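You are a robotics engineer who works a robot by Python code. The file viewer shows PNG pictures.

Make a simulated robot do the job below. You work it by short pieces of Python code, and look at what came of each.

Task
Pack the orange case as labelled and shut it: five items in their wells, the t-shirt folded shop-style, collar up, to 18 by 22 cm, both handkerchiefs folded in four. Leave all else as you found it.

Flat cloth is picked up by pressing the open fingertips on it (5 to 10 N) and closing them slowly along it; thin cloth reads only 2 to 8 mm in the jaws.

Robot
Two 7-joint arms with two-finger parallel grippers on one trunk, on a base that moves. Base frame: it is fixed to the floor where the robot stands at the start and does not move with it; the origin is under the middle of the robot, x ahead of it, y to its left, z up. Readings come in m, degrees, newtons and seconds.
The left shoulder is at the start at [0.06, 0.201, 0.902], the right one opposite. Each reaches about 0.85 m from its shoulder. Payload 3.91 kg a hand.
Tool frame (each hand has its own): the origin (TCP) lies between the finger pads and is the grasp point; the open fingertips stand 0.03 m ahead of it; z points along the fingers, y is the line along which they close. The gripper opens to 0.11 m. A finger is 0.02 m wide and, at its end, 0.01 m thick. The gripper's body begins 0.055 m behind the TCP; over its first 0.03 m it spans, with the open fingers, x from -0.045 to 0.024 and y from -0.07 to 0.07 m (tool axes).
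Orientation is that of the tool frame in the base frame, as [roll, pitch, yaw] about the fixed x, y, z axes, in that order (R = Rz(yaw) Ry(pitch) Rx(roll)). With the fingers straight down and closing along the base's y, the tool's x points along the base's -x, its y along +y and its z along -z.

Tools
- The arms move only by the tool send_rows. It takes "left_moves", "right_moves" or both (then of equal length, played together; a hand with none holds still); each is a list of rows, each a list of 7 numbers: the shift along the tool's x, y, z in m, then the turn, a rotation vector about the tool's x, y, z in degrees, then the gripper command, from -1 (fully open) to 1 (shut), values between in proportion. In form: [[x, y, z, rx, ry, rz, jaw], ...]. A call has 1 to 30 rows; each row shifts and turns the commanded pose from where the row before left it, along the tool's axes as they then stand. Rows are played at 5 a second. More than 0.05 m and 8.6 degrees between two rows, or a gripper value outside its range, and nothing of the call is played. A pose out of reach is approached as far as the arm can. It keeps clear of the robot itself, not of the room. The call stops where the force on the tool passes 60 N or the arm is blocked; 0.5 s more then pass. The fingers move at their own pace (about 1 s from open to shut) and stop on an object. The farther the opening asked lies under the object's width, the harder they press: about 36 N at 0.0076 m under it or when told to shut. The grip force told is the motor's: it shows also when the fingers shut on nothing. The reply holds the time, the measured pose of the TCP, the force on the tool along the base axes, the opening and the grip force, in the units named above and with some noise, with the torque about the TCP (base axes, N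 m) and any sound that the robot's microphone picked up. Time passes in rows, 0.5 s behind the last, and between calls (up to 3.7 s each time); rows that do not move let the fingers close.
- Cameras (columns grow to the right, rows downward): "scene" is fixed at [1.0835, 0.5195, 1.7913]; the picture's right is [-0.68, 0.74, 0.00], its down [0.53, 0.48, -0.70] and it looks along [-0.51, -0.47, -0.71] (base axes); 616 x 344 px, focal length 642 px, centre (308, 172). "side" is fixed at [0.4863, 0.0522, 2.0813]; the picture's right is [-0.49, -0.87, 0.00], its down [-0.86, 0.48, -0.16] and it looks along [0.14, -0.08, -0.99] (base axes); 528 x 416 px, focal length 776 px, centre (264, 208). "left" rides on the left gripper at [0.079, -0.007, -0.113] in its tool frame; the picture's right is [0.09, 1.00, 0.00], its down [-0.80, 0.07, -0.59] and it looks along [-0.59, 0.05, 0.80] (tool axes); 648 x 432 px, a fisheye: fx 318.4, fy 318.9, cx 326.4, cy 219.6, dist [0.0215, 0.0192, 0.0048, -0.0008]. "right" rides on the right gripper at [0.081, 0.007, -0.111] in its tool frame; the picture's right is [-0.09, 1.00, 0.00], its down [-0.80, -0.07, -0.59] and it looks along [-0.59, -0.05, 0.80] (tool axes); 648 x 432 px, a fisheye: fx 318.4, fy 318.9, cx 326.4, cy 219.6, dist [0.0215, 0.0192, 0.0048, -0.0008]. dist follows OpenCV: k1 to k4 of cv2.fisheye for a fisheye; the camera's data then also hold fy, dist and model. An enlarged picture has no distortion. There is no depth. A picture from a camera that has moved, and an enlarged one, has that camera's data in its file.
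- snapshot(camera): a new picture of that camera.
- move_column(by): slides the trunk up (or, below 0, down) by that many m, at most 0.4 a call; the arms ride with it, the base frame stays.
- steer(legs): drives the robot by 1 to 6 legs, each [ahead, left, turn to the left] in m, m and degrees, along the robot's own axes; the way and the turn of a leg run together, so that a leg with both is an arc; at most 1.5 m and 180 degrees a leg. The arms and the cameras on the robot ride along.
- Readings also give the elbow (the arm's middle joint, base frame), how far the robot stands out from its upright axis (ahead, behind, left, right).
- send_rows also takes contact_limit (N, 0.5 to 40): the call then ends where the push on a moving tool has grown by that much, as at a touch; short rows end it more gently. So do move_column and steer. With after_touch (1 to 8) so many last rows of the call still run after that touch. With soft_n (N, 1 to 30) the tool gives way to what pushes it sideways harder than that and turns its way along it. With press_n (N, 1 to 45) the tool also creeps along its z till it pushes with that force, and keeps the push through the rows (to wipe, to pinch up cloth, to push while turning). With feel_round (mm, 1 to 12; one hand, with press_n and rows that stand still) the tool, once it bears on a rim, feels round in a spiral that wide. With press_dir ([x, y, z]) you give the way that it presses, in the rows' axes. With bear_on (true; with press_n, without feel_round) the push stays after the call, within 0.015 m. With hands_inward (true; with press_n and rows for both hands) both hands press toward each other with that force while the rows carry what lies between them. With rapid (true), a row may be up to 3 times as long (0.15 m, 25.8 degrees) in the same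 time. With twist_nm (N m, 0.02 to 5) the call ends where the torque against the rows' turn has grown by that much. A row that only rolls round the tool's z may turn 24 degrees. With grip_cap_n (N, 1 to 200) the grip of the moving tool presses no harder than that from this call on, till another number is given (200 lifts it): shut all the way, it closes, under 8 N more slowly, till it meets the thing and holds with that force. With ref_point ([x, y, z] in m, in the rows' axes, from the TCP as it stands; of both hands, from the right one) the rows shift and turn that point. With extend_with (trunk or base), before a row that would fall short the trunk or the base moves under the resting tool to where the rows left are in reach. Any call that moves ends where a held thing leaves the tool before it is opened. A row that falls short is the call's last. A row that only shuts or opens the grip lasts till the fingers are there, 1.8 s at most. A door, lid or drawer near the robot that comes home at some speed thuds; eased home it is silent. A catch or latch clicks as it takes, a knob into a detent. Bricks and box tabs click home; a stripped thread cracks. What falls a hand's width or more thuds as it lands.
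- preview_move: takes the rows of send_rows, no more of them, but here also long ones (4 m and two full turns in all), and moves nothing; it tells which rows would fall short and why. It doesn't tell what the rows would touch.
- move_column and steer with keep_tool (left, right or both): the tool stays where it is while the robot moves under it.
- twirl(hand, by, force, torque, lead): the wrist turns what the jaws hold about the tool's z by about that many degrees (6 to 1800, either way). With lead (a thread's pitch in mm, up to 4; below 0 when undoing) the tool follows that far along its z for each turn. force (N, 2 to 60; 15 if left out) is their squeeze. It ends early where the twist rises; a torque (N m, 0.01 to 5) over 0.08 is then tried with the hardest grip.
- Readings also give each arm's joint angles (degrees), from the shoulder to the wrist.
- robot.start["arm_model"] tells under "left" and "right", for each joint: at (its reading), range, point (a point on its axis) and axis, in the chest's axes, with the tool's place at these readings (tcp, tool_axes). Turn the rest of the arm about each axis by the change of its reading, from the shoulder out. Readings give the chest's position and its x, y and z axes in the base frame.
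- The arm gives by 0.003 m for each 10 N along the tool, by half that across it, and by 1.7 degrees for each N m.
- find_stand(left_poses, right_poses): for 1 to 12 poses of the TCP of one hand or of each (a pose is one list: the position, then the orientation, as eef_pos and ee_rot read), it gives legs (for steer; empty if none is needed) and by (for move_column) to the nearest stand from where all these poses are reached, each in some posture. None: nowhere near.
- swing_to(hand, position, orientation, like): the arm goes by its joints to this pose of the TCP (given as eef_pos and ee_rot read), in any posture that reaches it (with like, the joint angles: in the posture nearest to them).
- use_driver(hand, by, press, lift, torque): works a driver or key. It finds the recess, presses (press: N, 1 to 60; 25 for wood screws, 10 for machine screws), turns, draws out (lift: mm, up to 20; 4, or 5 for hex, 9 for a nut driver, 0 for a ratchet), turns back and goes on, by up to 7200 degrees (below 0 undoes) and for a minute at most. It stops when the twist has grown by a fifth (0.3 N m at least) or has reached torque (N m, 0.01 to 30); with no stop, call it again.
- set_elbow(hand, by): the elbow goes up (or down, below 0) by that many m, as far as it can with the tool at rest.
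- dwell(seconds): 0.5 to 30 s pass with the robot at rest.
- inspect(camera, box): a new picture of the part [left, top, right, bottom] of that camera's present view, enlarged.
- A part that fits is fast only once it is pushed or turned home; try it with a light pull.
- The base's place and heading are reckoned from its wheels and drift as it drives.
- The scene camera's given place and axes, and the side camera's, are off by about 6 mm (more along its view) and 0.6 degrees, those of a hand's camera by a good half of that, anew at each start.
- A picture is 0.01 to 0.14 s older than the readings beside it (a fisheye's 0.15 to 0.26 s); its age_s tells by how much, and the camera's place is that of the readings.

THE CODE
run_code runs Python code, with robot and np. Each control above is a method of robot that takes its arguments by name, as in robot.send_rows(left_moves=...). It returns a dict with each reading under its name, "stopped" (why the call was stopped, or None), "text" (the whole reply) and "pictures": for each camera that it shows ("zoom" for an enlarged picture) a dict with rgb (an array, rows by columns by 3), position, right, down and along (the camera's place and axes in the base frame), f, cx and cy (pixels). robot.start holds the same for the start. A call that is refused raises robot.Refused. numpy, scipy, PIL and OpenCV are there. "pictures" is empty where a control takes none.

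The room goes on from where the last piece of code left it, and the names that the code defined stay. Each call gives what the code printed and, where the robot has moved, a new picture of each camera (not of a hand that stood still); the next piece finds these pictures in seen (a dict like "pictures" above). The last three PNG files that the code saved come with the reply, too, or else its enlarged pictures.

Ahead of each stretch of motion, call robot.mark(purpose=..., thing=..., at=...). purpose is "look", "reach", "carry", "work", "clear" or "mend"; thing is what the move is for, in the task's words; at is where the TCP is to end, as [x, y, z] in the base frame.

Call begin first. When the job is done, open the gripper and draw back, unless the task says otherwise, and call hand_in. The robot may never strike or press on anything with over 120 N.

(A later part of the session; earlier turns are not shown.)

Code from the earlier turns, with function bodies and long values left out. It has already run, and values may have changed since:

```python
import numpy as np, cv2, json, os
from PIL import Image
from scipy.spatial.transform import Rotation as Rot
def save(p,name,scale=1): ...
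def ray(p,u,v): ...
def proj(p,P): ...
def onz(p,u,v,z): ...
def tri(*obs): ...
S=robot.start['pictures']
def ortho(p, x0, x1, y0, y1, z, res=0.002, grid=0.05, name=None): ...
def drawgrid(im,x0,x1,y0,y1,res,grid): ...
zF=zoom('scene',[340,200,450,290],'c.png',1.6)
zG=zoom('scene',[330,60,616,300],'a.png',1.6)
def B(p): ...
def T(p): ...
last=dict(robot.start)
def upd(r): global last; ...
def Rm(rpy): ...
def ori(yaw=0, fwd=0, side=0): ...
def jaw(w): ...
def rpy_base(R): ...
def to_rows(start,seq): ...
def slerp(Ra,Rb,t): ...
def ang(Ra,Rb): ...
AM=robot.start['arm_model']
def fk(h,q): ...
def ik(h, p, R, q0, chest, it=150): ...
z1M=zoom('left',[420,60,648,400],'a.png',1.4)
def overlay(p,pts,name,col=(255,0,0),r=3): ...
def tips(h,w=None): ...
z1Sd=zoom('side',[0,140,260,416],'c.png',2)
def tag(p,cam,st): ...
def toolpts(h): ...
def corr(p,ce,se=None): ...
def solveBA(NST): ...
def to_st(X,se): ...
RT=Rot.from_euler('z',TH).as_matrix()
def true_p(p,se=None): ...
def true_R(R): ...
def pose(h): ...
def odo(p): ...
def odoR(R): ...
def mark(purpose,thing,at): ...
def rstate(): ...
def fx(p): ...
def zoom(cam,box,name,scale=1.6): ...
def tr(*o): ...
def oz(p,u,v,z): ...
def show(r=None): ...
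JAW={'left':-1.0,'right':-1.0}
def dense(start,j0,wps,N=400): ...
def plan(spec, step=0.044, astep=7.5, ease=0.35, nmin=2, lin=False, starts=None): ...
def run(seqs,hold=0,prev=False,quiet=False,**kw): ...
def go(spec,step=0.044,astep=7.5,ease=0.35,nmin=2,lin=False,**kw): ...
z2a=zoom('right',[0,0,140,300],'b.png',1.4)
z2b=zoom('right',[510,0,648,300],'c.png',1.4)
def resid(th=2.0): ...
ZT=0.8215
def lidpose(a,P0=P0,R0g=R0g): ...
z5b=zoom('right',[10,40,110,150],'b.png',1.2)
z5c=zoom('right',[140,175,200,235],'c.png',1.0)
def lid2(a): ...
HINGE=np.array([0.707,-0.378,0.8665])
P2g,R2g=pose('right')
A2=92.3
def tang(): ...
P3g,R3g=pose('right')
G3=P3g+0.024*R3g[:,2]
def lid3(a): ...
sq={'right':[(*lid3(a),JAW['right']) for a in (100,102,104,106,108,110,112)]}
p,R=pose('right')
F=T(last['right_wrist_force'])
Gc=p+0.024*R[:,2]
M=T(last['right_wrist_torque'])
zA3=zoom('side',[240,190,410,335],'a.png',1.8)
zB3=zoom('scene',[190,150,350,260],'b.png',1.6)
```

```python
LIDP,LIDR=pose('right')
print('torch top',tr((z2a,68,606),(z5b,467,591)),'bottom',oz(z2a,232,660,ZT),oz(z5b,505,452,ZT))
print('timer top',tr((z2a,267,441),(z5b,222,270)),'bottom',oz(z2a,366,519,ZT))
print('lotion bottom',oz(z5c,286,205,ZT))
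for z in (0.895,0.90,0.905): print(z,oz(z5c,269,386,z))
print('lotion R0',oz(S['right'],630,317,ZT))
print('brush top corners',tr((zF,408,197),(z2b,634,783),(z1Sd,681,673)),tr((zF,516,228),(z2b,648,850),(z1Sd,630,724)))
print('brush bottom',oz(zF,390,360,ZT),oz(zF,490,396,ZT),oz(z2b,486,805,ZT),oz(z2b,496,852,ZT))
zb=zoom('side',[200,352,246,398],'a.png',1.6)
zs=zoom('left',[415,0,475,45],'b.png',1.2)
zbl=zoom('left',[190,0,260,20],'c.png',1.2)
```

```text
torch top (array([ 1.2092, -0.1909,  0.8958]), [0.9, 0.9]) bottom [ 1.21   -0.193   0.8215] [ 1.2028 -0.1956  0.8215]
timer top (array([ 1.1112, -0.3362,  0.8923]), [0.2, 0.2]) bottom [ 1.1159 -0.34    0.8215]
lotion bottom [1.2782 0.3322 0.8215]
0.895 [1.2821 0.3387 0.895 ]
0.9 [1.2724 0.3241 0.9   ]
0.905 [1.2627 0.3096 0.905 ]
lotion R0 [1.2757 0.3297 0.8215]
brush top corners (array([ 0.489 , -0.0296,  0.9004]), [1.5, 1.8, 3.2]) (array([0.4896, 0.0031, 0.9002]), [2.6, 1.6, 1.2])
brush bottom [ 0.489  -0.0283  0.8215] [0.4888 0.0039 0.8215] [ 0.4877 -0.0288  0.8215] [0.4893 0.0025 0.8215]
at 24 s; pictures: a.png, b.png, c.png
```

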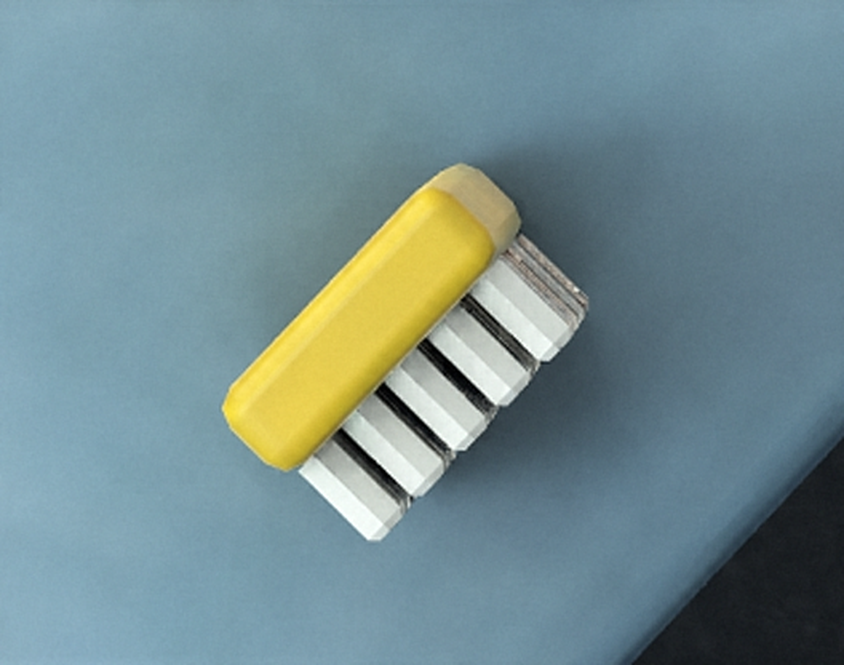

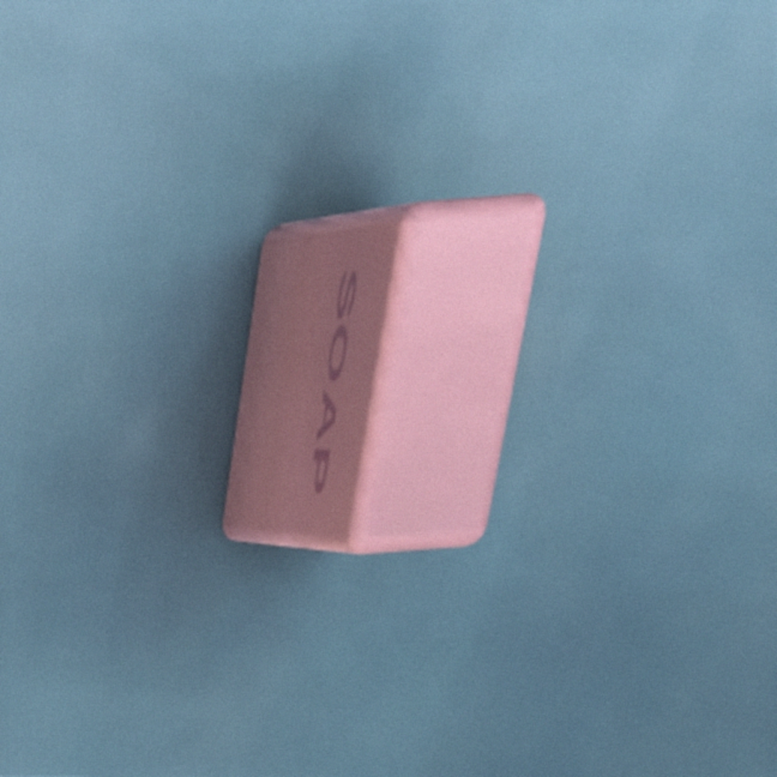

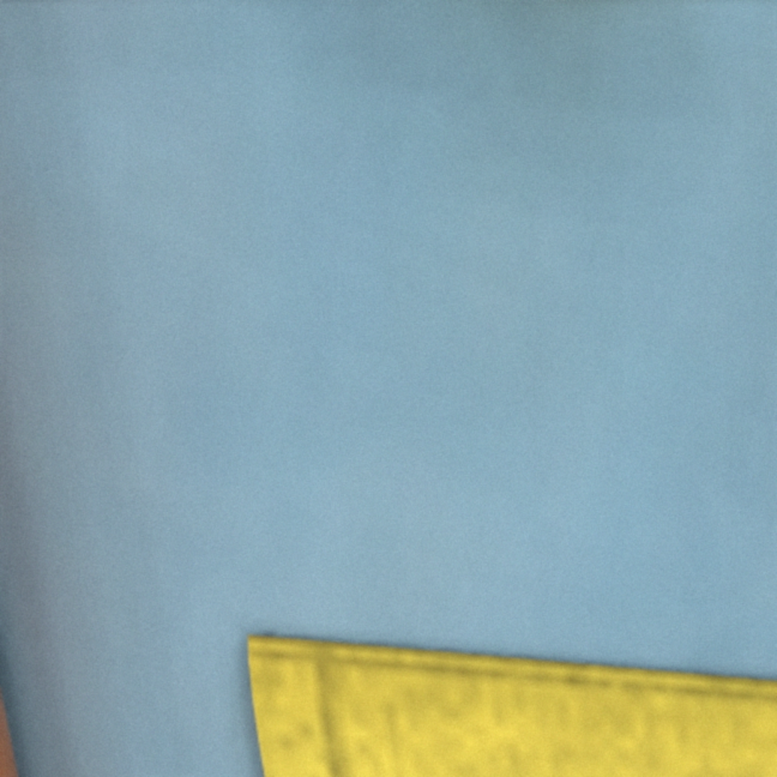

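```python
def top(p,u0,u1,v0,v1,z,res=0.001,grid=0.05,name=None,fmt='%.2f'):
    p=fx(p) if ('cam' in p) else p
    us=np.arange(u1,u0,-res); vs=np.arange(v1,v0,-res)
    U,V=np.meshgrid(us,vs,indexing='ij'); P=np.stack([U,V,np.full_like(U,z)],-1)@RT.T
    uv=np.nan_to_num(proj(p,P),nan=-10).astype(np.float32)
    im=cv2.remap(np.ascontiguousarray(p['rgb']),uv[...,0],uv[...,1],cv2.INTER_CUBIC)
    if grid:
        ov=im.copy(); gu=np.arange(np.ceil(u0/grid)*grid,u1,grid); gv=np.arange(np.ceil(v0/grid)*grid,v1,grid)
        for x in gu: r=int(round((u1-x)/res)); cv2.line(ov,(0,r),(im.shape[1],r),(0,0,0),1)
        for y in gv: c=int(round((v1-y)/res)); cv2.line(ov,(c,0),(c,im.shape[0]),(0,0,0),1)
        im=cv2.addWeighted(im,0.75,ov,0.25,0)
        for x in gu: r=int(round((u1-x)/res)); cv2.putText(im,fmt%x,(2,r-2),0,0.4,(255,0,0),1,cv2.LINE_AA)
        for y in gv: c=int(round((v1-y)/res)); cv2.putText(im,fmt%y,(c+1,11),0,0.4,(255,0,0),1,cv2.LINE_AA)
    if name: Image.fromarray(im).save(name)
    return im
a=top(zb,0.455,0.505,-0.04,0.015,0.9005,0.0001,0.005,fmt='%.3f')
for z in (0.89,0.895,0.90): print(z,[oz(zs,*px,z).round(4) for px in [(404,205),(545,195),(483,543),(353,553)]])
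print('soap bottom',oz(zs,266,232,ZT),oz(zs,222,538,ZT))
b=top(zs,0.50,0.57,0.355,0.41,0.896,0.0001,0.005,fmt='%.3f')
Image.fromarray(np.hstack([np.pad(a,((0,b.shape[0]-a.shape[0]),(0,0),(0,0))),b])).save('a.png')
c=top(zA3,0.46,0.53,-0.38,-0.12,0.862,0.00025,0.01); d=top(zB3,0.46,0.53,-0.38,-0.12,0.862,0.00025,0.01)
Image.fromarray(np.vstack([c,d])).save('b.png')
```

```text
0.89 [array([0.5231, 0.3624, 0.89  ]), array([0.5201, 0.3851, 0.89  ]), array([0.5666, 0.3921, 0.89  ]), array([0.5698, 0.3701, 0.89  ])]
0.895 [array([0.5235, 0.3607, 0.895 ]), array([0.5205, 0.3831, 0.895 ]), array([0.5666, 0.3901, 0.895 ]), array([0.5698, 0.3682, 0.895 ])]
0.9 [array([0.5239, 0.3589, 0.9   ]), array([0.5209, 0.3811, 0.9   ]), array([0.5666, 0.3881, 0.9   ]), array([0.5698, 0.3664, 0.9   ])]
soap bottom [0.5236 0.3628 0.8215] [0.5695 0.3691 0.8215]
at 24 s; pictures: a.png, b.png
```

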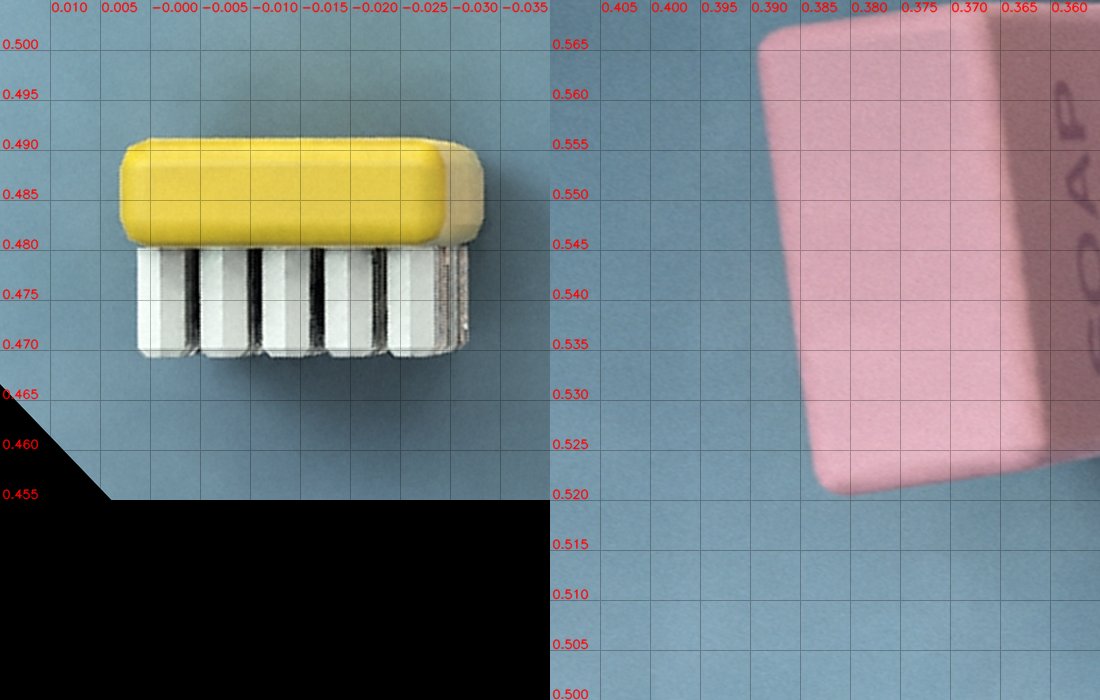

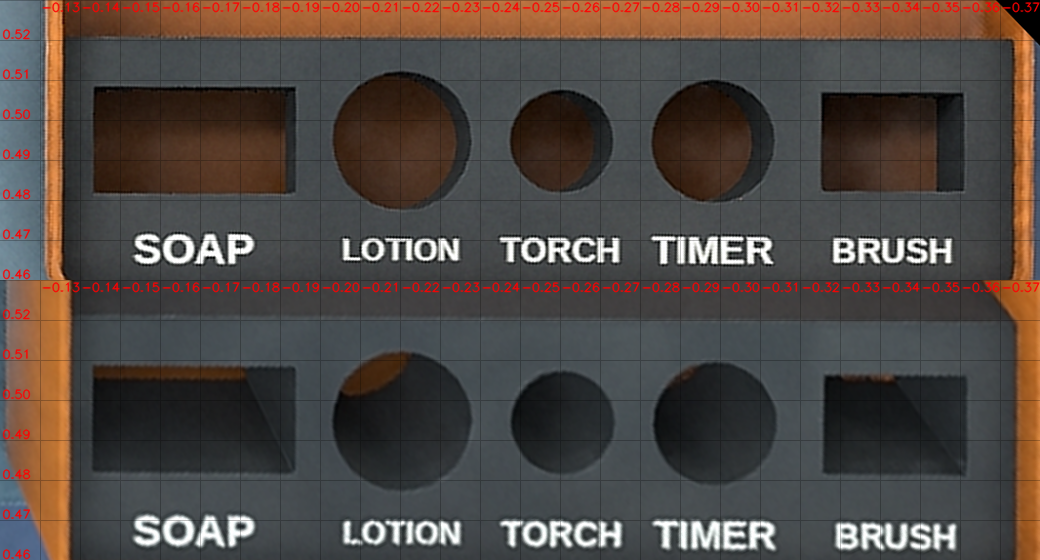

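```python
Rb=ori(90,0,-30); BR=np.array([0.4803,-0.0132,0.901]); TB=BR+[0,-0.002,-0.022]-0.03*Rb[:,2]
Rs=ori(8.7); SO=np.array([0.545,0.3775,0.889]); TS=SO+[0,0,-0.022+0.03]
p,R=pose('right'); pl,Rl=pose('left')
spec={'right':[(p-0.028*R[:,2],R,jaw(0.10)),([0.69,-0.44,1.225],ori(90,0,30),jaw(0.09)),([0.61,-0.26,1.20],ori(90,0,0),jaw(0.06)),([0.50,-0.01,1.04],ori(90,0,-25),jaw(0.05)),(TB+[0,0.01,0.055],Rb,jaw(0.05))],
      'left':[(pl,Rl,-1),([0.62,0.19,1.32],None,jaw(0.1)),([0.58,0.27,1.22],None,jaw(0.08)),([0.55,0.36,1.05],Rs,jaw(0.055)),(TS+[0,0,0.06],Rs,jaw(0.055))]}
sq=plan(spec)
run(sq,prev=True)
sq2={h:sq[h]+[x] for h,x in (('right',(TB,Rb,jaw(0.05))),('left',(TS,Rs,jaw(0.055))))}
_=run(sq2,prev=True)
```

```text
19 rows; every row is in reach
20 rows; every row is in reach
at 24 s; pictures: scene, side
```

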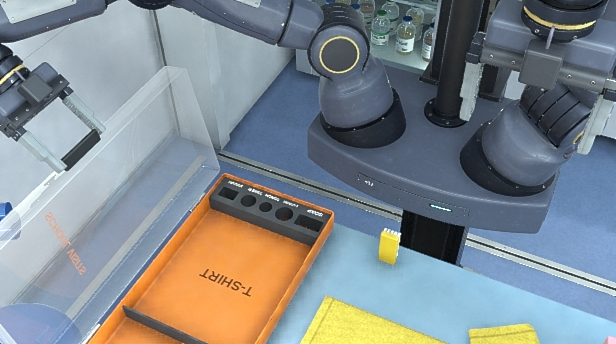

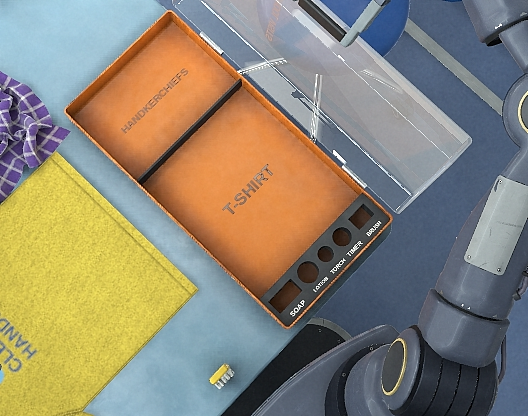

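```python
mark('clear','lid of the orange case',[0.69,-0.44,1.225])
r=run({'right':[(p,R,jaw(0.10))]},quiet=True)
mark('reach','brush (right hand) and soap (left hand)',TB)
r=go(spec)
z6=zoom('right',[230,40,430,240],'a.png',1.2); z7=zoom('left',[230,40,430,240],'b.png',1.2)
def box_pts(c,du,dv,yaw=0):
    Rz=Rot.from_euler('z',yaw,degrees=True).as_matrix(); return [c+Rz@np.array([a*du/2,b*dv/2,0]) for a in (-1,1) for b in (-1,1)]
overlay(z6,box_pts(BR,0.0217,0.0325),'a.png'); _=overlay(z7,box_pts(SO,0.0475,0.023,8.7),'b.png')
```

```text
| left joints allow a turn about the tool's z of: [180.0, -250.0]
  | right joints allow a turn about the tool's z of: [210.0, -200.0]
left p [0.5445 0.3785 0.9574] z [ 0.002 -0.003 -1.   ] y [-0.153  0.988 -0.003] w 0.0553 gf 0.0 F [ 0.1 -0.1 -0.2] el [0.39 0.32 1.43] q [8.4, 16.6, -27.4, 122.7, -16.7, 32.0, -11.6]
right p [0.4797 0.0093 0.9572] z [-0.003 -0.5   -0.866] y [-1.    -0.001  0.005] w 0.05 gf 0.0 F [ 0.1 -0.  -0.1] el [ 0.56 -0.13  1.31] q [-25.6, 64.5, 40.5, 110.8, -54.4, 84.5, 15.7]
robot [ 0.2309 -0.0032  1.128  -0.3106] t 31.4 [-0.572, 0.018]
at 31 s; pictures: scene, right, left, side, a.png, b.png
```

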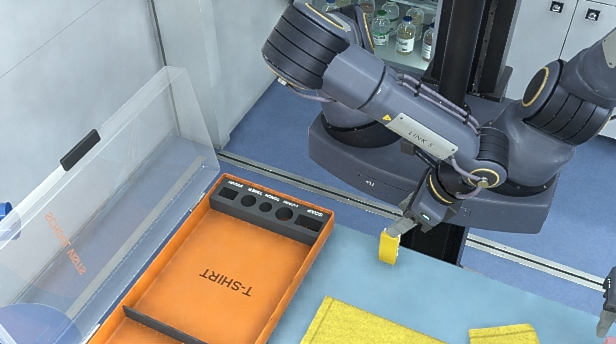

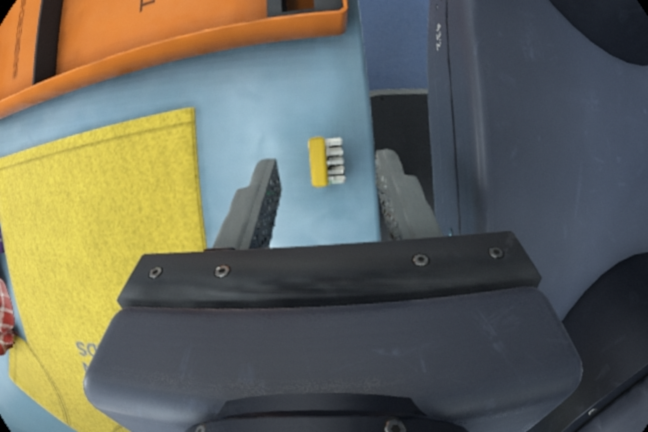

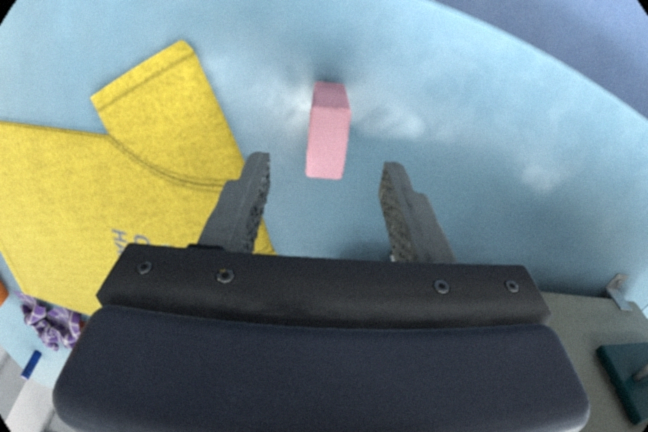

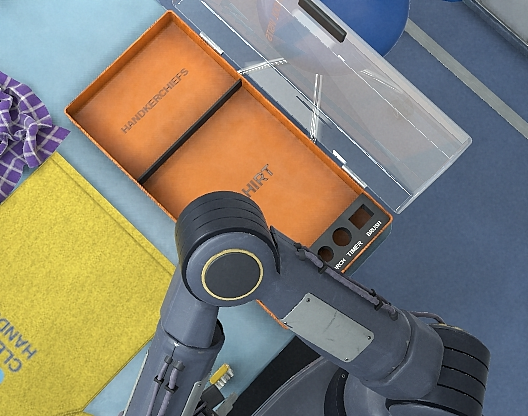

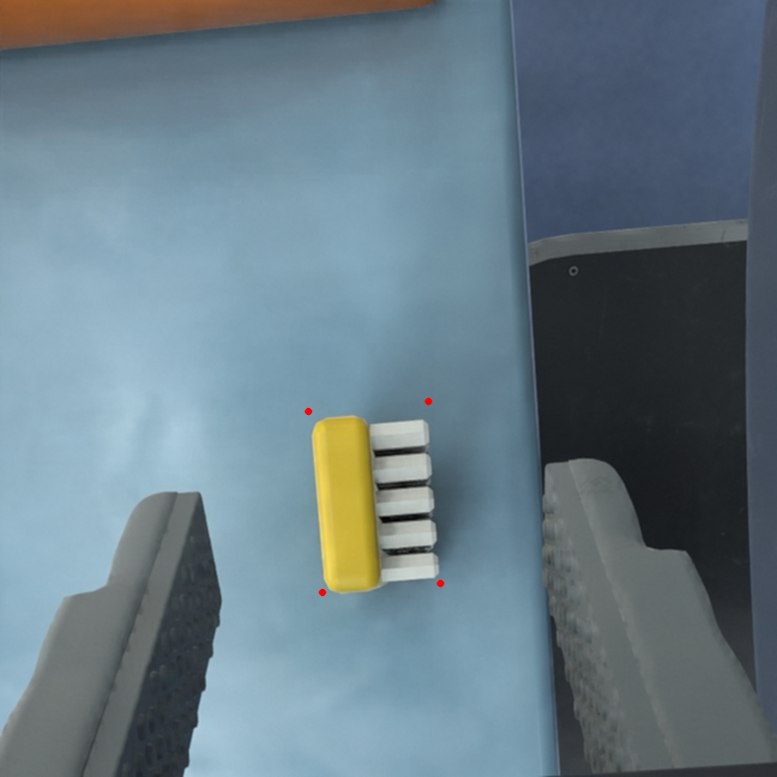

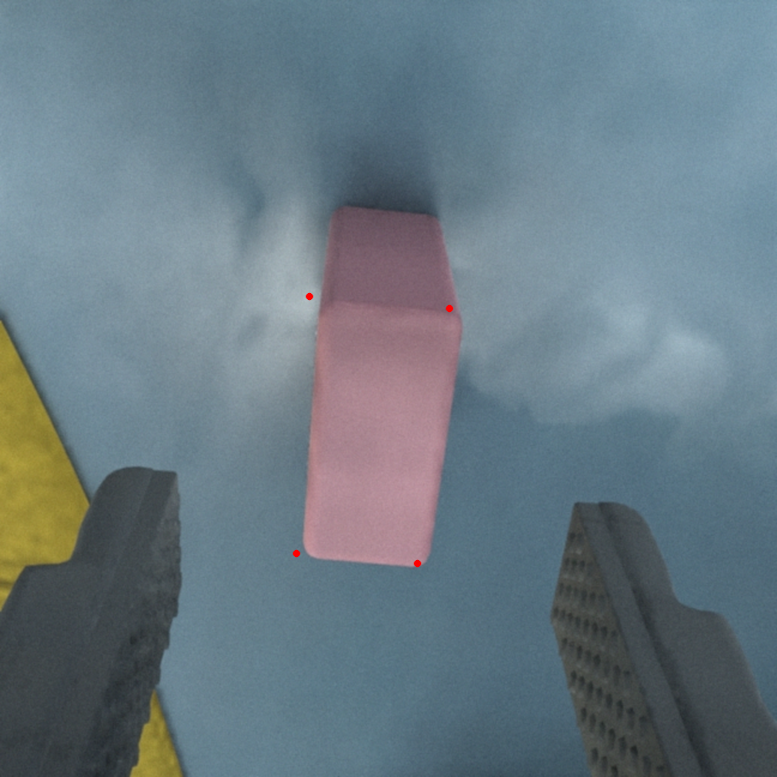

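```python
print(oz(z7,335,207,ZT),oz(z7,439,214,ZT)); 
c=[oz(z7,*px,0.889) for px in [(320,304),(462,312),(430,566),(302,557)]]; print(np.array(c)); SO=np.mean(c,0); print(SO)
e=(c[2]+c[3]-c[0]-c[1]); syaw=np.degrees(np.arctan2(e[1],e[0])); print(syaw)
c=[oz(z6,*px,0.900) for px in [(312,419),(428,410),(440,585),(324,594)]]; print(np.array(c)); BR=np.mean(c,0)+[0,0,0.001]; print(BR)
Rs=ori(syaw); TS=SO+[0,0,0.008]; TB=BR+[0,-0.002,-0.022]-0.03*Rb[:,2]
mark('reach','brush (right hand) and soap (left hand)',TB)
sq=plan({'right':[(TB+[0,0.003,0.02],Rb,jaw(0.04)),(TB,Rb,jaw(0.036))],'left':[(TS+[0,0,0.02],Rs,jaw(0.042)),(TS,Rs,jaw(0.038))]},step=0.025)
sq['right']+=[(TB,Rb,jaw(0.036)),(TB,Rb,1.0)]; sq['left']+=[(TS,Rs,jaw(0.038)),(TS,Rs,1.0)]
r=run(sq,grip_cap_n=15)
```

```text
[0.5233 0.3648 0.8215] [0.5194 0.3868 0.8215]
[[0.5241 0.3646 0.889 ]
 [0.5198 0.3876 0.889 ]
 [0.5669 0.3951 0.889 ]
 [0.5707 0.371  0.889 ]]
[0.5454 0.3796 0.889 ]
8.417416015324836
[[ 0.4905 -0.0281  0.9   ]
 [ 0.4695 -0.028   0.9   ]
 [ 0.4694  0.0034  0.9   ]
 [ 0.4908  0.0035  0.9   ]]
[ 0.4801 -0.0123  0.901 ]
  | left joints allow a turn about the tool's z of: [200.0, -260.0]
  | right joints allow a turn about the tool's z of: [220.0, -200.0]
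left p [0.5453 0.3792 0.8974] z [-0.004  0.001 -1.   ] y [-0.145  0.989  0.002] w 0.0234 gf 12.6 F [-0.2 -0.  -0.2] el [0.44 0.34 1.4 ] q [14.3, 27.8, -25.1, 122.6, -14.3, 20.5, -14.1]
right p [0.4805 0.0008 0.9048] z [ 0.    -0.503 -0.864] y [-1. -0.  0.] w 0.0213 gf 14.1 F [0.3 0.  0.1] el [ 0.58 -0.12  1.28] q [-25.1, 70.7, 35.6, 111.7, -60.7, 79.0, 18.8]
robot [ 0.231  -0.003   1.1282 -0.3106] t 34.4 [-0.572, 0.018]
at 34 s; pictures: scene, right, left, side
```

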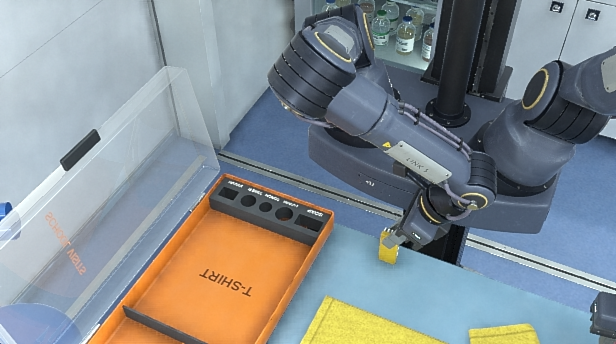

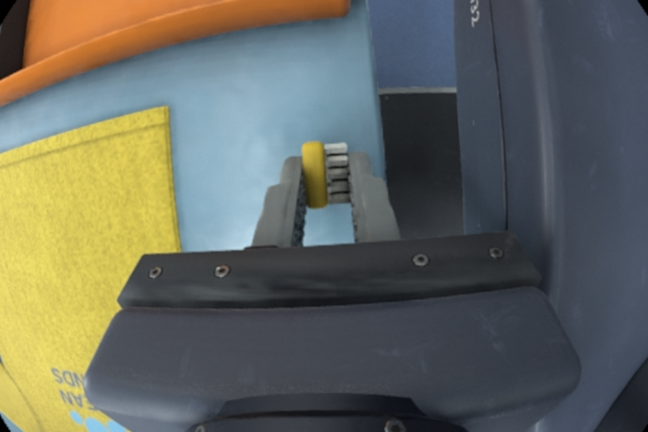

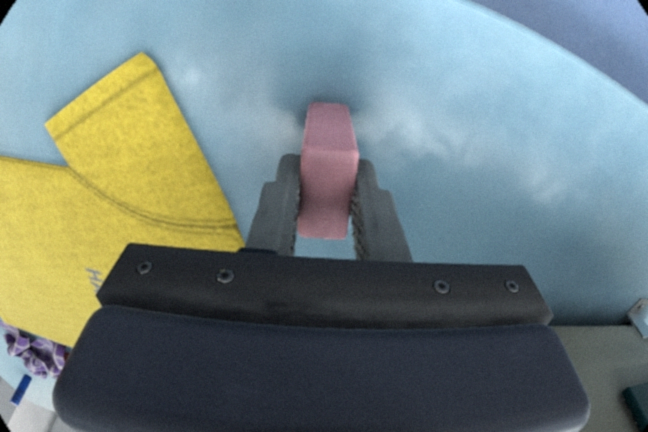

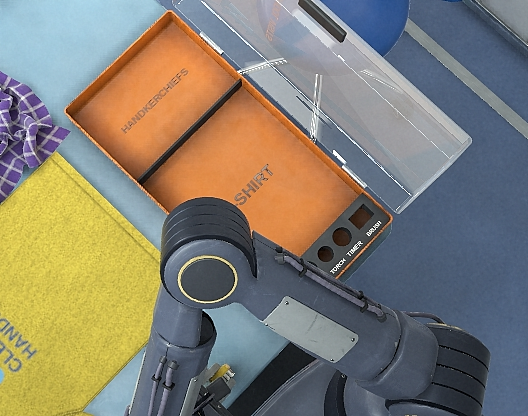

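```python
p,R=pose('right'); offB=R.T@(np.array([p[0],BR[1],ZT])-p); RB0=R
pl,Rl=pose('left'); offS=Rl.T@(np.array([SO[0],SO[1],ZT])-pl); offS[1]=0
WELL={'soap':np.array([0.495,-0.1686,0.862]),'lotion':np.array([0.495,-0.2204,0.862]),'torch':np.array([0.4947,-0.2605,0.862]),'timer':np.array([0.4945,-0.2985,0.862]),'brush':np.array([0.4943,-0.3435,0.862])}
hov=WELL['brush']+[0,0,0.010]-R@offB
mark('carry','brush',hov-[0,0,0.045])
spec={'right':[(p+[0.003,-0.005,0.05],R),([0.492,-0.10,p[2]+0.08],R),([hov[0],hov[1]+0.03,p[2]+0.078],R),(hov,R)],
      'left':[(pl+[0,0,0.04],Rl),([0.54,0.35,0.975],ori(-15)),([0.52,0.20,0.985],ori(-70)),([0.515,0.16,0.985],ori(-85))]}
r=go(spec,hold=1)
z8=zoom('right',[250,60,410,220],'a.png',1.4)
z8s=zoom('scene',[205,155,275,215],'b.png',1.6)
```

```text
| left joints allow a turn about the tool's z of: [140.0, -320.0]
  | right joints allow a turn about the tool's z of: [190.0, -150.0]
left p [0.5142 0.1582 0.9846] z [-0. -0. -1.] y [ 0.996  0.091 -0.   ] w 0.0234 gf 13.5 F [ 0.2 -0.1 -0.8] el [0.38 0.29 1.44] q [-14.9, 15.7, -0.8, 138.0, -33.9, 36.2, -41.1]
right p [ 0.4934 -0.331   0.9551] z [-0.002 -0.5   -0.866] y [-1.    -0.     0.003] w 0.0213 gf 13.2 F [ 0.   0.  -0.1] el [ 0.41 -0.38  1.39] q [31.4, 24.7, 29.4, 143.3, -85.7, 62.0, -18.1]
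robot [ 0.2306 -0.0048  1.1278 -0.3106] t 38.2 [-0.572, 0.018]
at 38 s; pictures: scene, right, left, side, a.png, b.png
```

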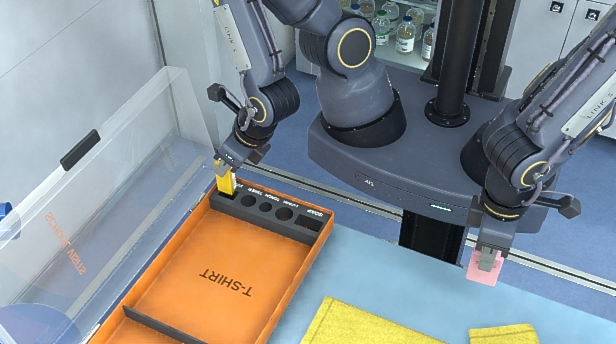

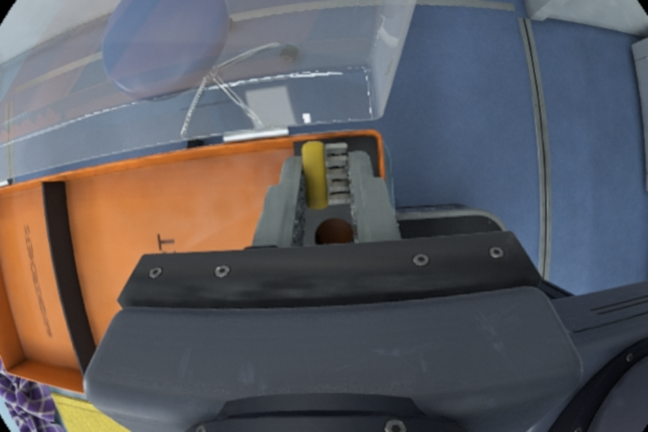

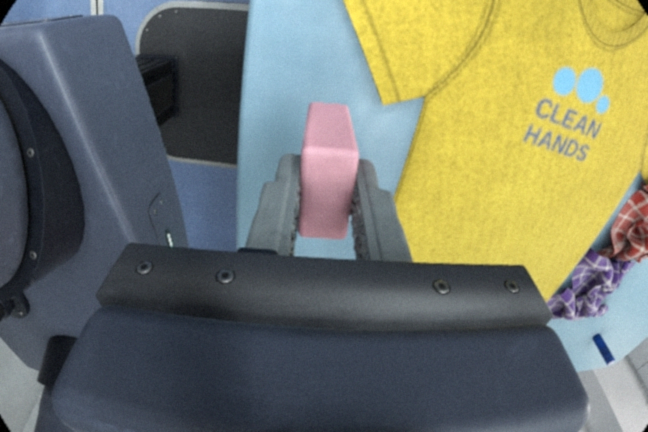

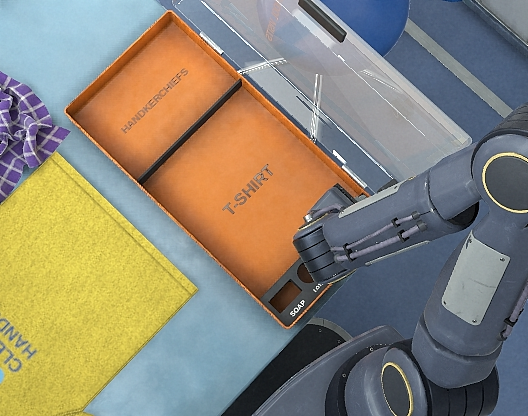

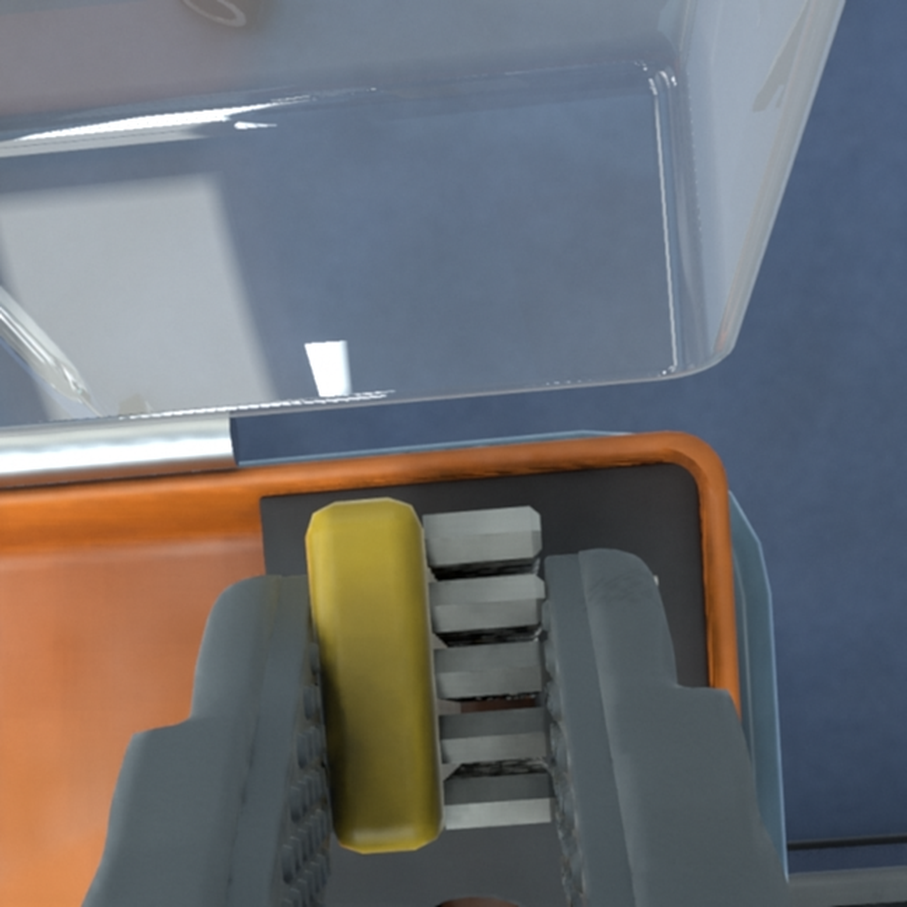

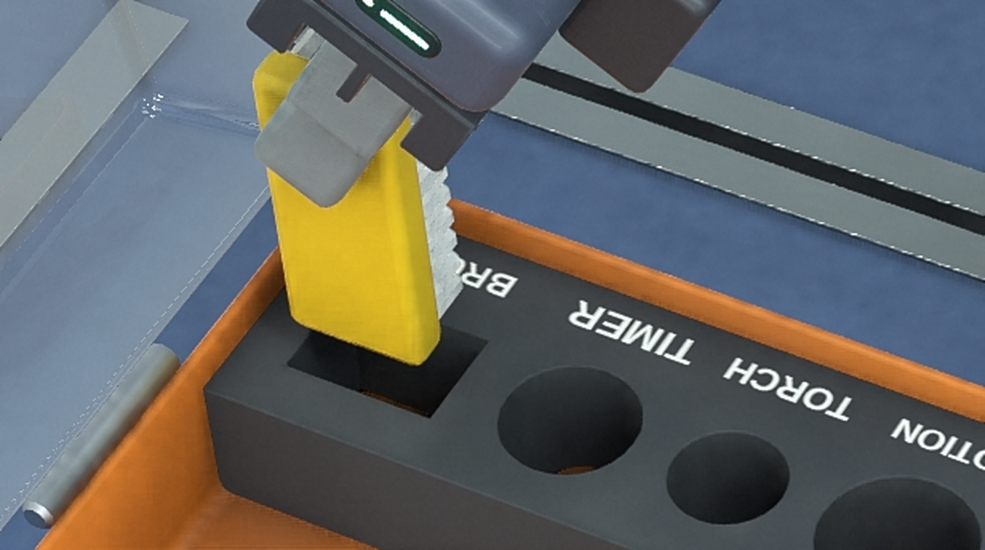

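```python
p,R=pose('right'); bot=p+R@offB; print('bottom est',bot)
print('well',oz(z8s,287,366,0.862),oz(z8s,431,417,0.862),oz(z8s,488,340,0.862))
print('brush foot',oz(z8s,289,320,bot[2]),oz(z8s,428,370,bot[2]))
print('block corner scene',oz(z8s,204,390,0.862),'hand',oz(z8,261,497,0.862))
print('brush top',[oz(z8,*px,bot[2]+0.0785) for px in [(304,506),(540,490),(556,838),(334,857)]])
im=overlay(z8s,box_pts(bot,0.0217,0.0325)+box_pts(WELL['brush'],0.0245,0.0355),'a.png')
```

```text
bottom est [ 0.4932 -0.3437  0.8718]
well [ 0.5063 -0.361   0.862 ] [ 0.506  -0.3256  0.862 ] [ 0.4816 -0.3257  0.862 ]
brush foot [ 0.5019 -0.3619  0.8718] [ 0.5019 -0.3276  0.8718]
block corner scene [ 0.5197 -0.3735  0.862 ] hand [ 0.5188 -0.3717  0.862 ]
brush top [array([ 0.5034, -0.3582,  0.9503]), array([ 0.4825, -0.3579,  0.9503]), array([ 0.4831, -0.3273,  0.9503]), array([ 0.5033, -0.327 ,  0.9503])]
at 38 s; pictures: a.png
```

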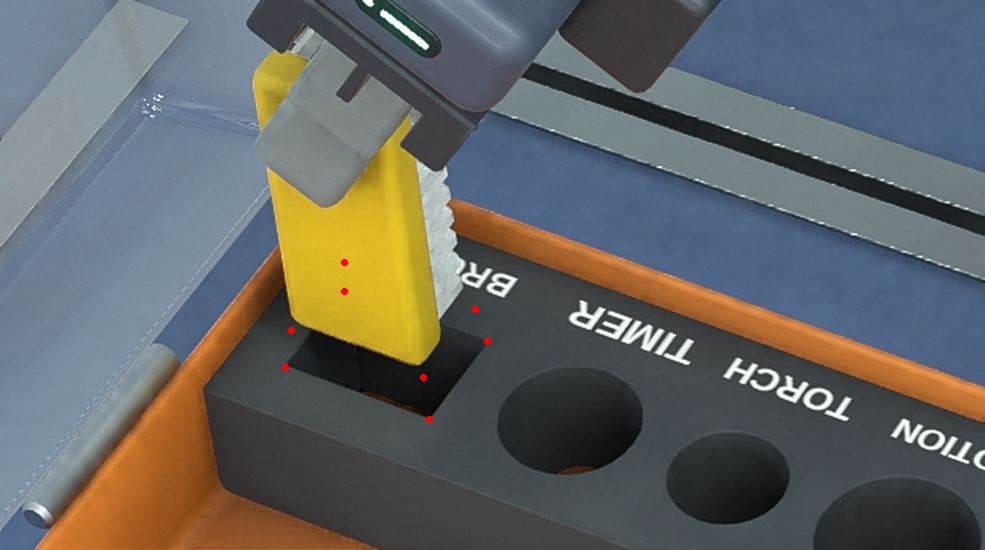

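```python
tgt=p+[0.0009,0.0011,0]
mark('carry','brush',tgt-[0,0,0.046])
r=run({'right':[(tgt-[0,0,dz],R,1.0) for dz in (0.004,0.012,0.024,0.036,0.043,0.048)]},contact_limit=4)
p,R=pose('right'); print('bottom',p+R@offB)
```

```text
STOPPED: stopped in row 6 (right hand): the force on the tool changed by as much as was asked; the commanded pose now lies on the row's line, as far along as the tool got
  | right joints allow a turn about the tool's z of: [180.0, -160.0]
  | stopped in row 6 (right hand): the force on the tool changed by as much as was asked; the commanded pose now lies on the row's line, as far along as the tool got
left p [0.5146 0.1589 0.9849] z [-0. -0. -1.] y [ 0.996  0.091 -0.   ] w 0.0234 gf 13.0 F [-0.2 -0.2 -0.8] el [0.38 0.29 1.44] q [-14.8, 15.6, -0.8, 138.0, -33.8, 36.3, -41.3]
right p [ 0.4945 -0.3304  0.9119] z [-0.002 -0.502 -0.865] y [-1.    -0.     0.003] w 0.0213 gf 13.4 F [-0.3 -0.2  1. ] el [ 0.46 -0.4   1.35] q [32.0, 36.4, 25.7, 142.5, -97.4, 64.3, -7.6]
robot [ 0.2305 -0.0046  1.1276 -0.3106] t 40.9 [-0.572, 0.018]
bottom [ 0.4942 -0.3433  0.8286]
at 41 s; pictures: scene, right, side
```

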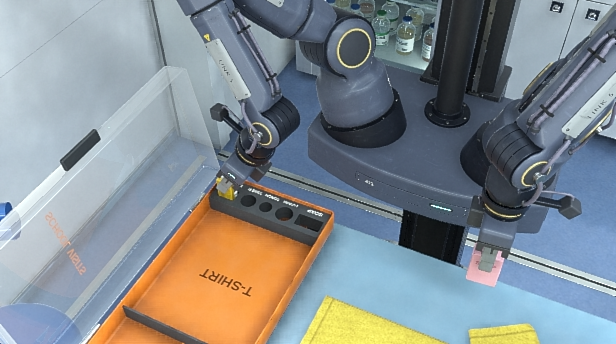

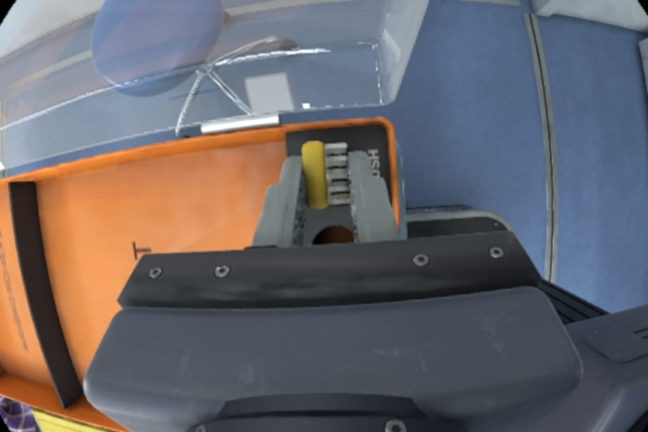

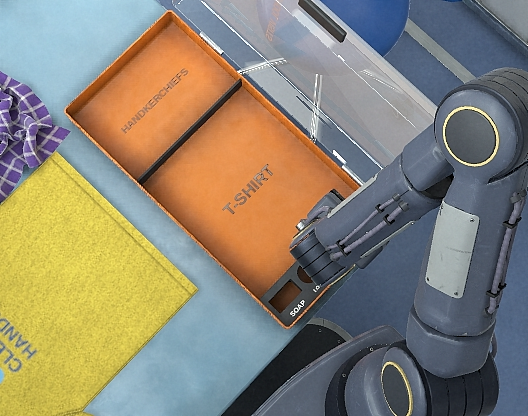

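```python
# machine top & column
o,d=ray(fx(z1M),607,490); o=T(o); d=T(d); t=(0.44-o[1])/d[1]; print('machine top corner',o+t*d)
print('machine bottom near',oz(z1M,163,190,ZT),'far',oz(z5c,395,335,ZT+0.01), oz(z5c,600,312,ZT))
for z in (0.24,0.28): print('column base',onz(fx(zG),558,370,z),onz(fx(zG),670,441,z))
print('table edge',oz(z6,512,10,ZT),oz(z6,555,770,ZT))
def tilt(yaw,tl,up=False):
    # fingers lean by tl toward heading yaw; up: camera on the upper side
    return Rot.from_euler('z',yaw,degrees=True).as_matrix()@ori(180 if up else 0,tl)
rng=np.random.default_rng(0)
def best(h,p,R,ch,n=8):
    out=[]; rg=np.array(AM[h]['range'])
    for k in range(n):
        q0=np.array(AM[h]['at'])+rng.normal(0,1,7)*[25,15,25,20,50,30,90]*(k>0); q0=np.clip(q0,rg[:,0]+5,rg[:,1]-5)
        q,e1,e2,el=ik(h,p,R,q0,ch,80)
        if e1<1 and e2<0.5: out.append((np.minimum(q-rg[:,0],rg[:,1]-q).min(),q.round(0),el.round(2)))
    out.sort(key=lambda t:-t[0]); return out[:2]
ITEM={'timer':np.array([1.112,-0.337,0.8925]),'torch':np.array([1.209,-0.191,0.896]),'lotion':np.array([1.278,0.331,0.898])}
F=(0.43,0.115,1.14,0); W=(0.29,0.115,1.14,0)
def gp(topc,R,d=0.022): return topc-[0,0,d]-0.026*R[:,2]
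for h,n,ch,yaw,tl in [('right','torch',F,-9,35),('left','lotion',F,12,48),('right','timer',F,-22,20),('right','timer',W,-18,55)]:
    for up in (False,True):
        R=tilt(yaw,tl,up); print(n,ch[0],up,best(h,gp(ITEM[n],R),R,ch,5))
```

```text
machine top corner [0.698  0.44   1.3221]
machine bottom near [0.6903 0.426  0.8215] far [1.3094 0.4656 0.8315] [1.2227 0.4822 0.8215]
column base [-0.1119 -0.0953  0.24  ] [-0.1099  0.0832  0.24  ]
column base [-0.081  -0.0795  0.28  ] [-0.0791  0.0944  0.28  ]
table edge [ 0.4415 -0.1316  0.8215] [0.441  0.0541 0.8215]
torch 0.43 False [(np.float64(43.05385231858192), array([  5.,  73., -13.,  45., -14.,  25.,   9.]), array([ 0.81, -0.15,  1.22])), (np.float64(43.05288376151726), array([  7.,  73.,  -8.,  45., -23.,  25.,  13.]), array([ 0.81, -0.16,  1.22]))]
torch 0.43 True [(np.float64(24.501206998416507), array([  21.,   76.,   31.,   45.,  -74.,   36., -147.]), array([ 0.79, -0.23,  1.18])), (np.float64(20.732847511345227), array([  17.,   74.,   17.,   45.,  -59.,   32., -151.]), array([ 0.8 , -0.21,  1.2 ]))]
lotion 0.43 False [(np.float64(25.425836705097044), array([ -3.,  88., -21.,  27., -28.,  21.,  37.]), array([0.83, 0.3 , 1.16])), (np.float64(25.425779224365137), array([ -2.,  88., -18.,  27., -33.,  21.,  39.]), array([0.83, 0.31, 1.16]))]
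lotion 0.43 True [(np.float64(25.465234445470017), array([   5.,   87.,   13.,   27.,  -73.,   27., -130.]), array([0.83, 0.35, 1.15])), (np.float64(25.412571177496503), array([   7.,   88.,   22.,   27.,  -83.,   30., -129.]), array([0.82, 0.36, 1.14]))]
timer 0.43 False [(np.float64(45.395065485690374), array([  9.,  69., -37.,  47.,  22.,  41., -10.]), array([ 0.8 , -0.17,  1.24])), (np.float64(45.39347685711704), array([ 19.,  65., -10.,  47., -14.,  41.,   6.]), array([ 0.78, -0.23,  1.24]))]
timer 0.43 True [(np.float64(17.151712045988887), array([  36.,   69.,   37.,   47.,  -66.,   52., -155.]), array([ 0.74, -0.3 ,  1.19])), (np.float64(15.001763139052287), array([  2.,  78., -67.,  47.,  58.,  49., 157.]), array([ 0.82, -0.12,  1.2 ]))]
timer 0.29 False [(np.float64(26.87310395703543), array([ 19.,  82.,  -9.,  29., -28.,   8.,  18.]), array([ 0.66, -0.21,  1.15])), (np.float64(26.87086975303493), array([ 21.,  82.,  -3.,  29., -42.,   9.,  26.]), array([ 0.66, -0.21,  1.14]))]
timer 0.29 True [(np.float64(26.936225367535588), array([  26.,   83.,   21.,   29.,  -80.,   14., -138.]), array([ 0.65, -0.24,  1.13])), (np.float64(26.864024460794873), array([ 12.,  86., -45.,  29.,  62.,  11., 143.]), array([ 0.68, -0.16,  1.14]))]
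at 41 s; pictures: none, as the robot has not moved
```

```python
P2=(0.29,-0.004,1.14,0); F=(0.47,0.115,1.14,0); W=(0.28,0.10,1.14,0)
HT={'timer':0.071,'torch':0.0745,'lotion':0.077}
def wtop(n): return np.array([WELL[n][0],WELL[n][1],0.8286+HT[n]])
for h,n,ch,yaw,tl,up in [('right','timer',P2,-10,45,True),('right','torch',F,-9,25,True),('right','torch',F,-9,25,False),('left','lotion',F,12,40,False),('left','lotion',F,12,40,True)]:
    R=tilt(yaw,tl,up); print('pick',n,up,best(h,gp(ITEM[n],R),R,ch,4)[:1])
for h,n,ch,tl,up in [('right','timer',P2,45,True),('right','torch',W,25,True),('right','torch',W,25,False),('left','lotion',W,40,False)]:
    for yaw in (-90,-120):
        R=tilt(yaw,tl,up); print('place',n,up,yaw,best(h,gp(wtop(n),R),R,ch,4)[:1])
```

```text
pick timer True [(np.float64(24.05040228432682), array([  21.,   82.,   29.,   35.,  -77.,   27., -148.]), array([ 0.66, -0.33,  1.15]))]
pick torch True [(np.float64(20.022286228042503), array([  23.,   73.,   36.,   48.,  -71.,   48., -152.]), array([ 0.83, -0.24,  1.19]))]
pick torch False [(np.float64(46.15098838960466), array([  8.,  69.,  -4.,  48., -24.,  36.,  12.]), array([ 0.84, -0.17,  1.24]))]
pick lotion False [(np.float64(38.06860239672063), array([ -4.,  80., -15.,  40., -31.,  24.,  35.]), array([0.86, 0.32, 1.2 ]))]
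pick lotion True [(np.float64(38.09172909379908), array([   7.,   80.,   16.,   40.,  -72.,   33., -130.]), array([0.86, 0.37, 1.18]))]
place timer True -90 [(np.float64(5.691847667027872), array([-21.,  63.,  -8., 146., -91.,  54.,  32.]), array([ 0.63, -0.16,  1.32]))]
place timer True -120 [(np.float64(17.592771116963632), array([ 27.,  61.,  30., 134., -79.,  86.,  28.]), array([ 0.61, -0.39,  1.25]))]
place torch True -90 [(np.float64(2.9390404464729727), array([   7.,   34.,  -21.,  149., -122.,   36.,   10.]), array([ 0.53, -0.22,  1.4 ]))]
place torch True -120 [(np.float64(12.025462061693588), array([  5.,  34., -21., 140., -82.,  33.,   1.]), array([ 0.52, -0.21,  1.4 ]))]
place torch False -90 [(np.float64(2.94559138970061), array([ -15.,   43.,  -45.,  149., -140.,   22., -146.]), array([ 0.56, -0.13,  1.39]))]
place torch False -120 [(np.float64(12.000026028687046), array([-26.,  51., -57., 140., -27.,   7., 131.]), array([ 0.57, -0.07,  1.38]))]
place lotion False -90 [(np.float64(46.329900994548055), array([-64.,  72.,   1., 101., -37., -14.,  11.]), array([0.48, 0.07, 1.34]))]
place lotion False -120 [(np.float64(39.184584141303205), array([-37.,  79.,  25.,  89.,  -2.,  17., -71.]), array([0.6 , 0.14, 1.27]))]
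at 41 s; pictures: none, as the robot has not moved
```

```python
p,R=pose('right'); pl,Rl=pose('left')
Rsw=ori(-90); hovS=WELL['soap']+[0,0,0.010]-Rsw@offS
mark('clear','brush',p+[0,0.02,0.06])
r=run({'right':[(p,R,jaw(0.04))]},quiet=True)
spec={'right':[(p+[0,0.012,0.045],R,jaw(0.04)),([0.58,-0.29,1.02],ori(65,0,-15),jaw(0.05)),([0.70,-0.285,1.05],ori(25,0,0),jaw(0.06)),([0.77,-0.28,1.05],tilt(-5,5),jaw(0.06)),([0.78,-0.28,1.05],tilt(-20,8),jaw(0.06))],
      'left':[(pl+[0,-0.005,0],Rl),([0.505,0.06,0.985],Rsw),([0.498,-0.08,0.975],Rsw),([hovS[0],hovS[1]+0.005,0.968],Rsw),(hovS,Rsw)]}
pr=go(spec,prev=True)
if 'every row' in pr['text']:
    mark('carry','soap',hovS-[0,0,0.043])
    r=go(spec,hold=1)
    z9=zoom('left',[250,40,410,200],'a.png',1.4)
    z9s=zoom('scene',[270,170,345,240],'b.png',1.6)
```

```text
19 rows; every row is in reach
  | left joints allow a turn about the tool's z of: [190.0, -230.0]
  | right joints allow a turn about the tool's z of: [180.0, -220.0]
left p [ 0.4948 -0.1669  0.9468] z [ 0.002  0.002 -1.   ] y [1.    0.004 0.002] w 0.0234 gf 12.9 F [-0.1 -0.1 -0.7] el [0.46 0.05 1.38] q [-51.8, 57.0, 10.4, 100.5, -28.0, 44.2, -6.9]
right p [ 0.7796 -0.2804  1.0513] z [ 0.135 -0.047 -0.99 ] y [0.34  0.94  0.002] w 0.0602 gf 0.0 F [-0.  -0.1 -0.6] el [ 0.47 -0.36  1.37] q [17.7, 35.0, 24.4, 84.0, -42.1, 62.5, 39.8]
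robot [ 0.2313 -0.0057  1.127  -0.3106] t 47.4 [-0.572, 0.018]
at 47 s; pictures: scene, right, left, side, a.png, b.png
```

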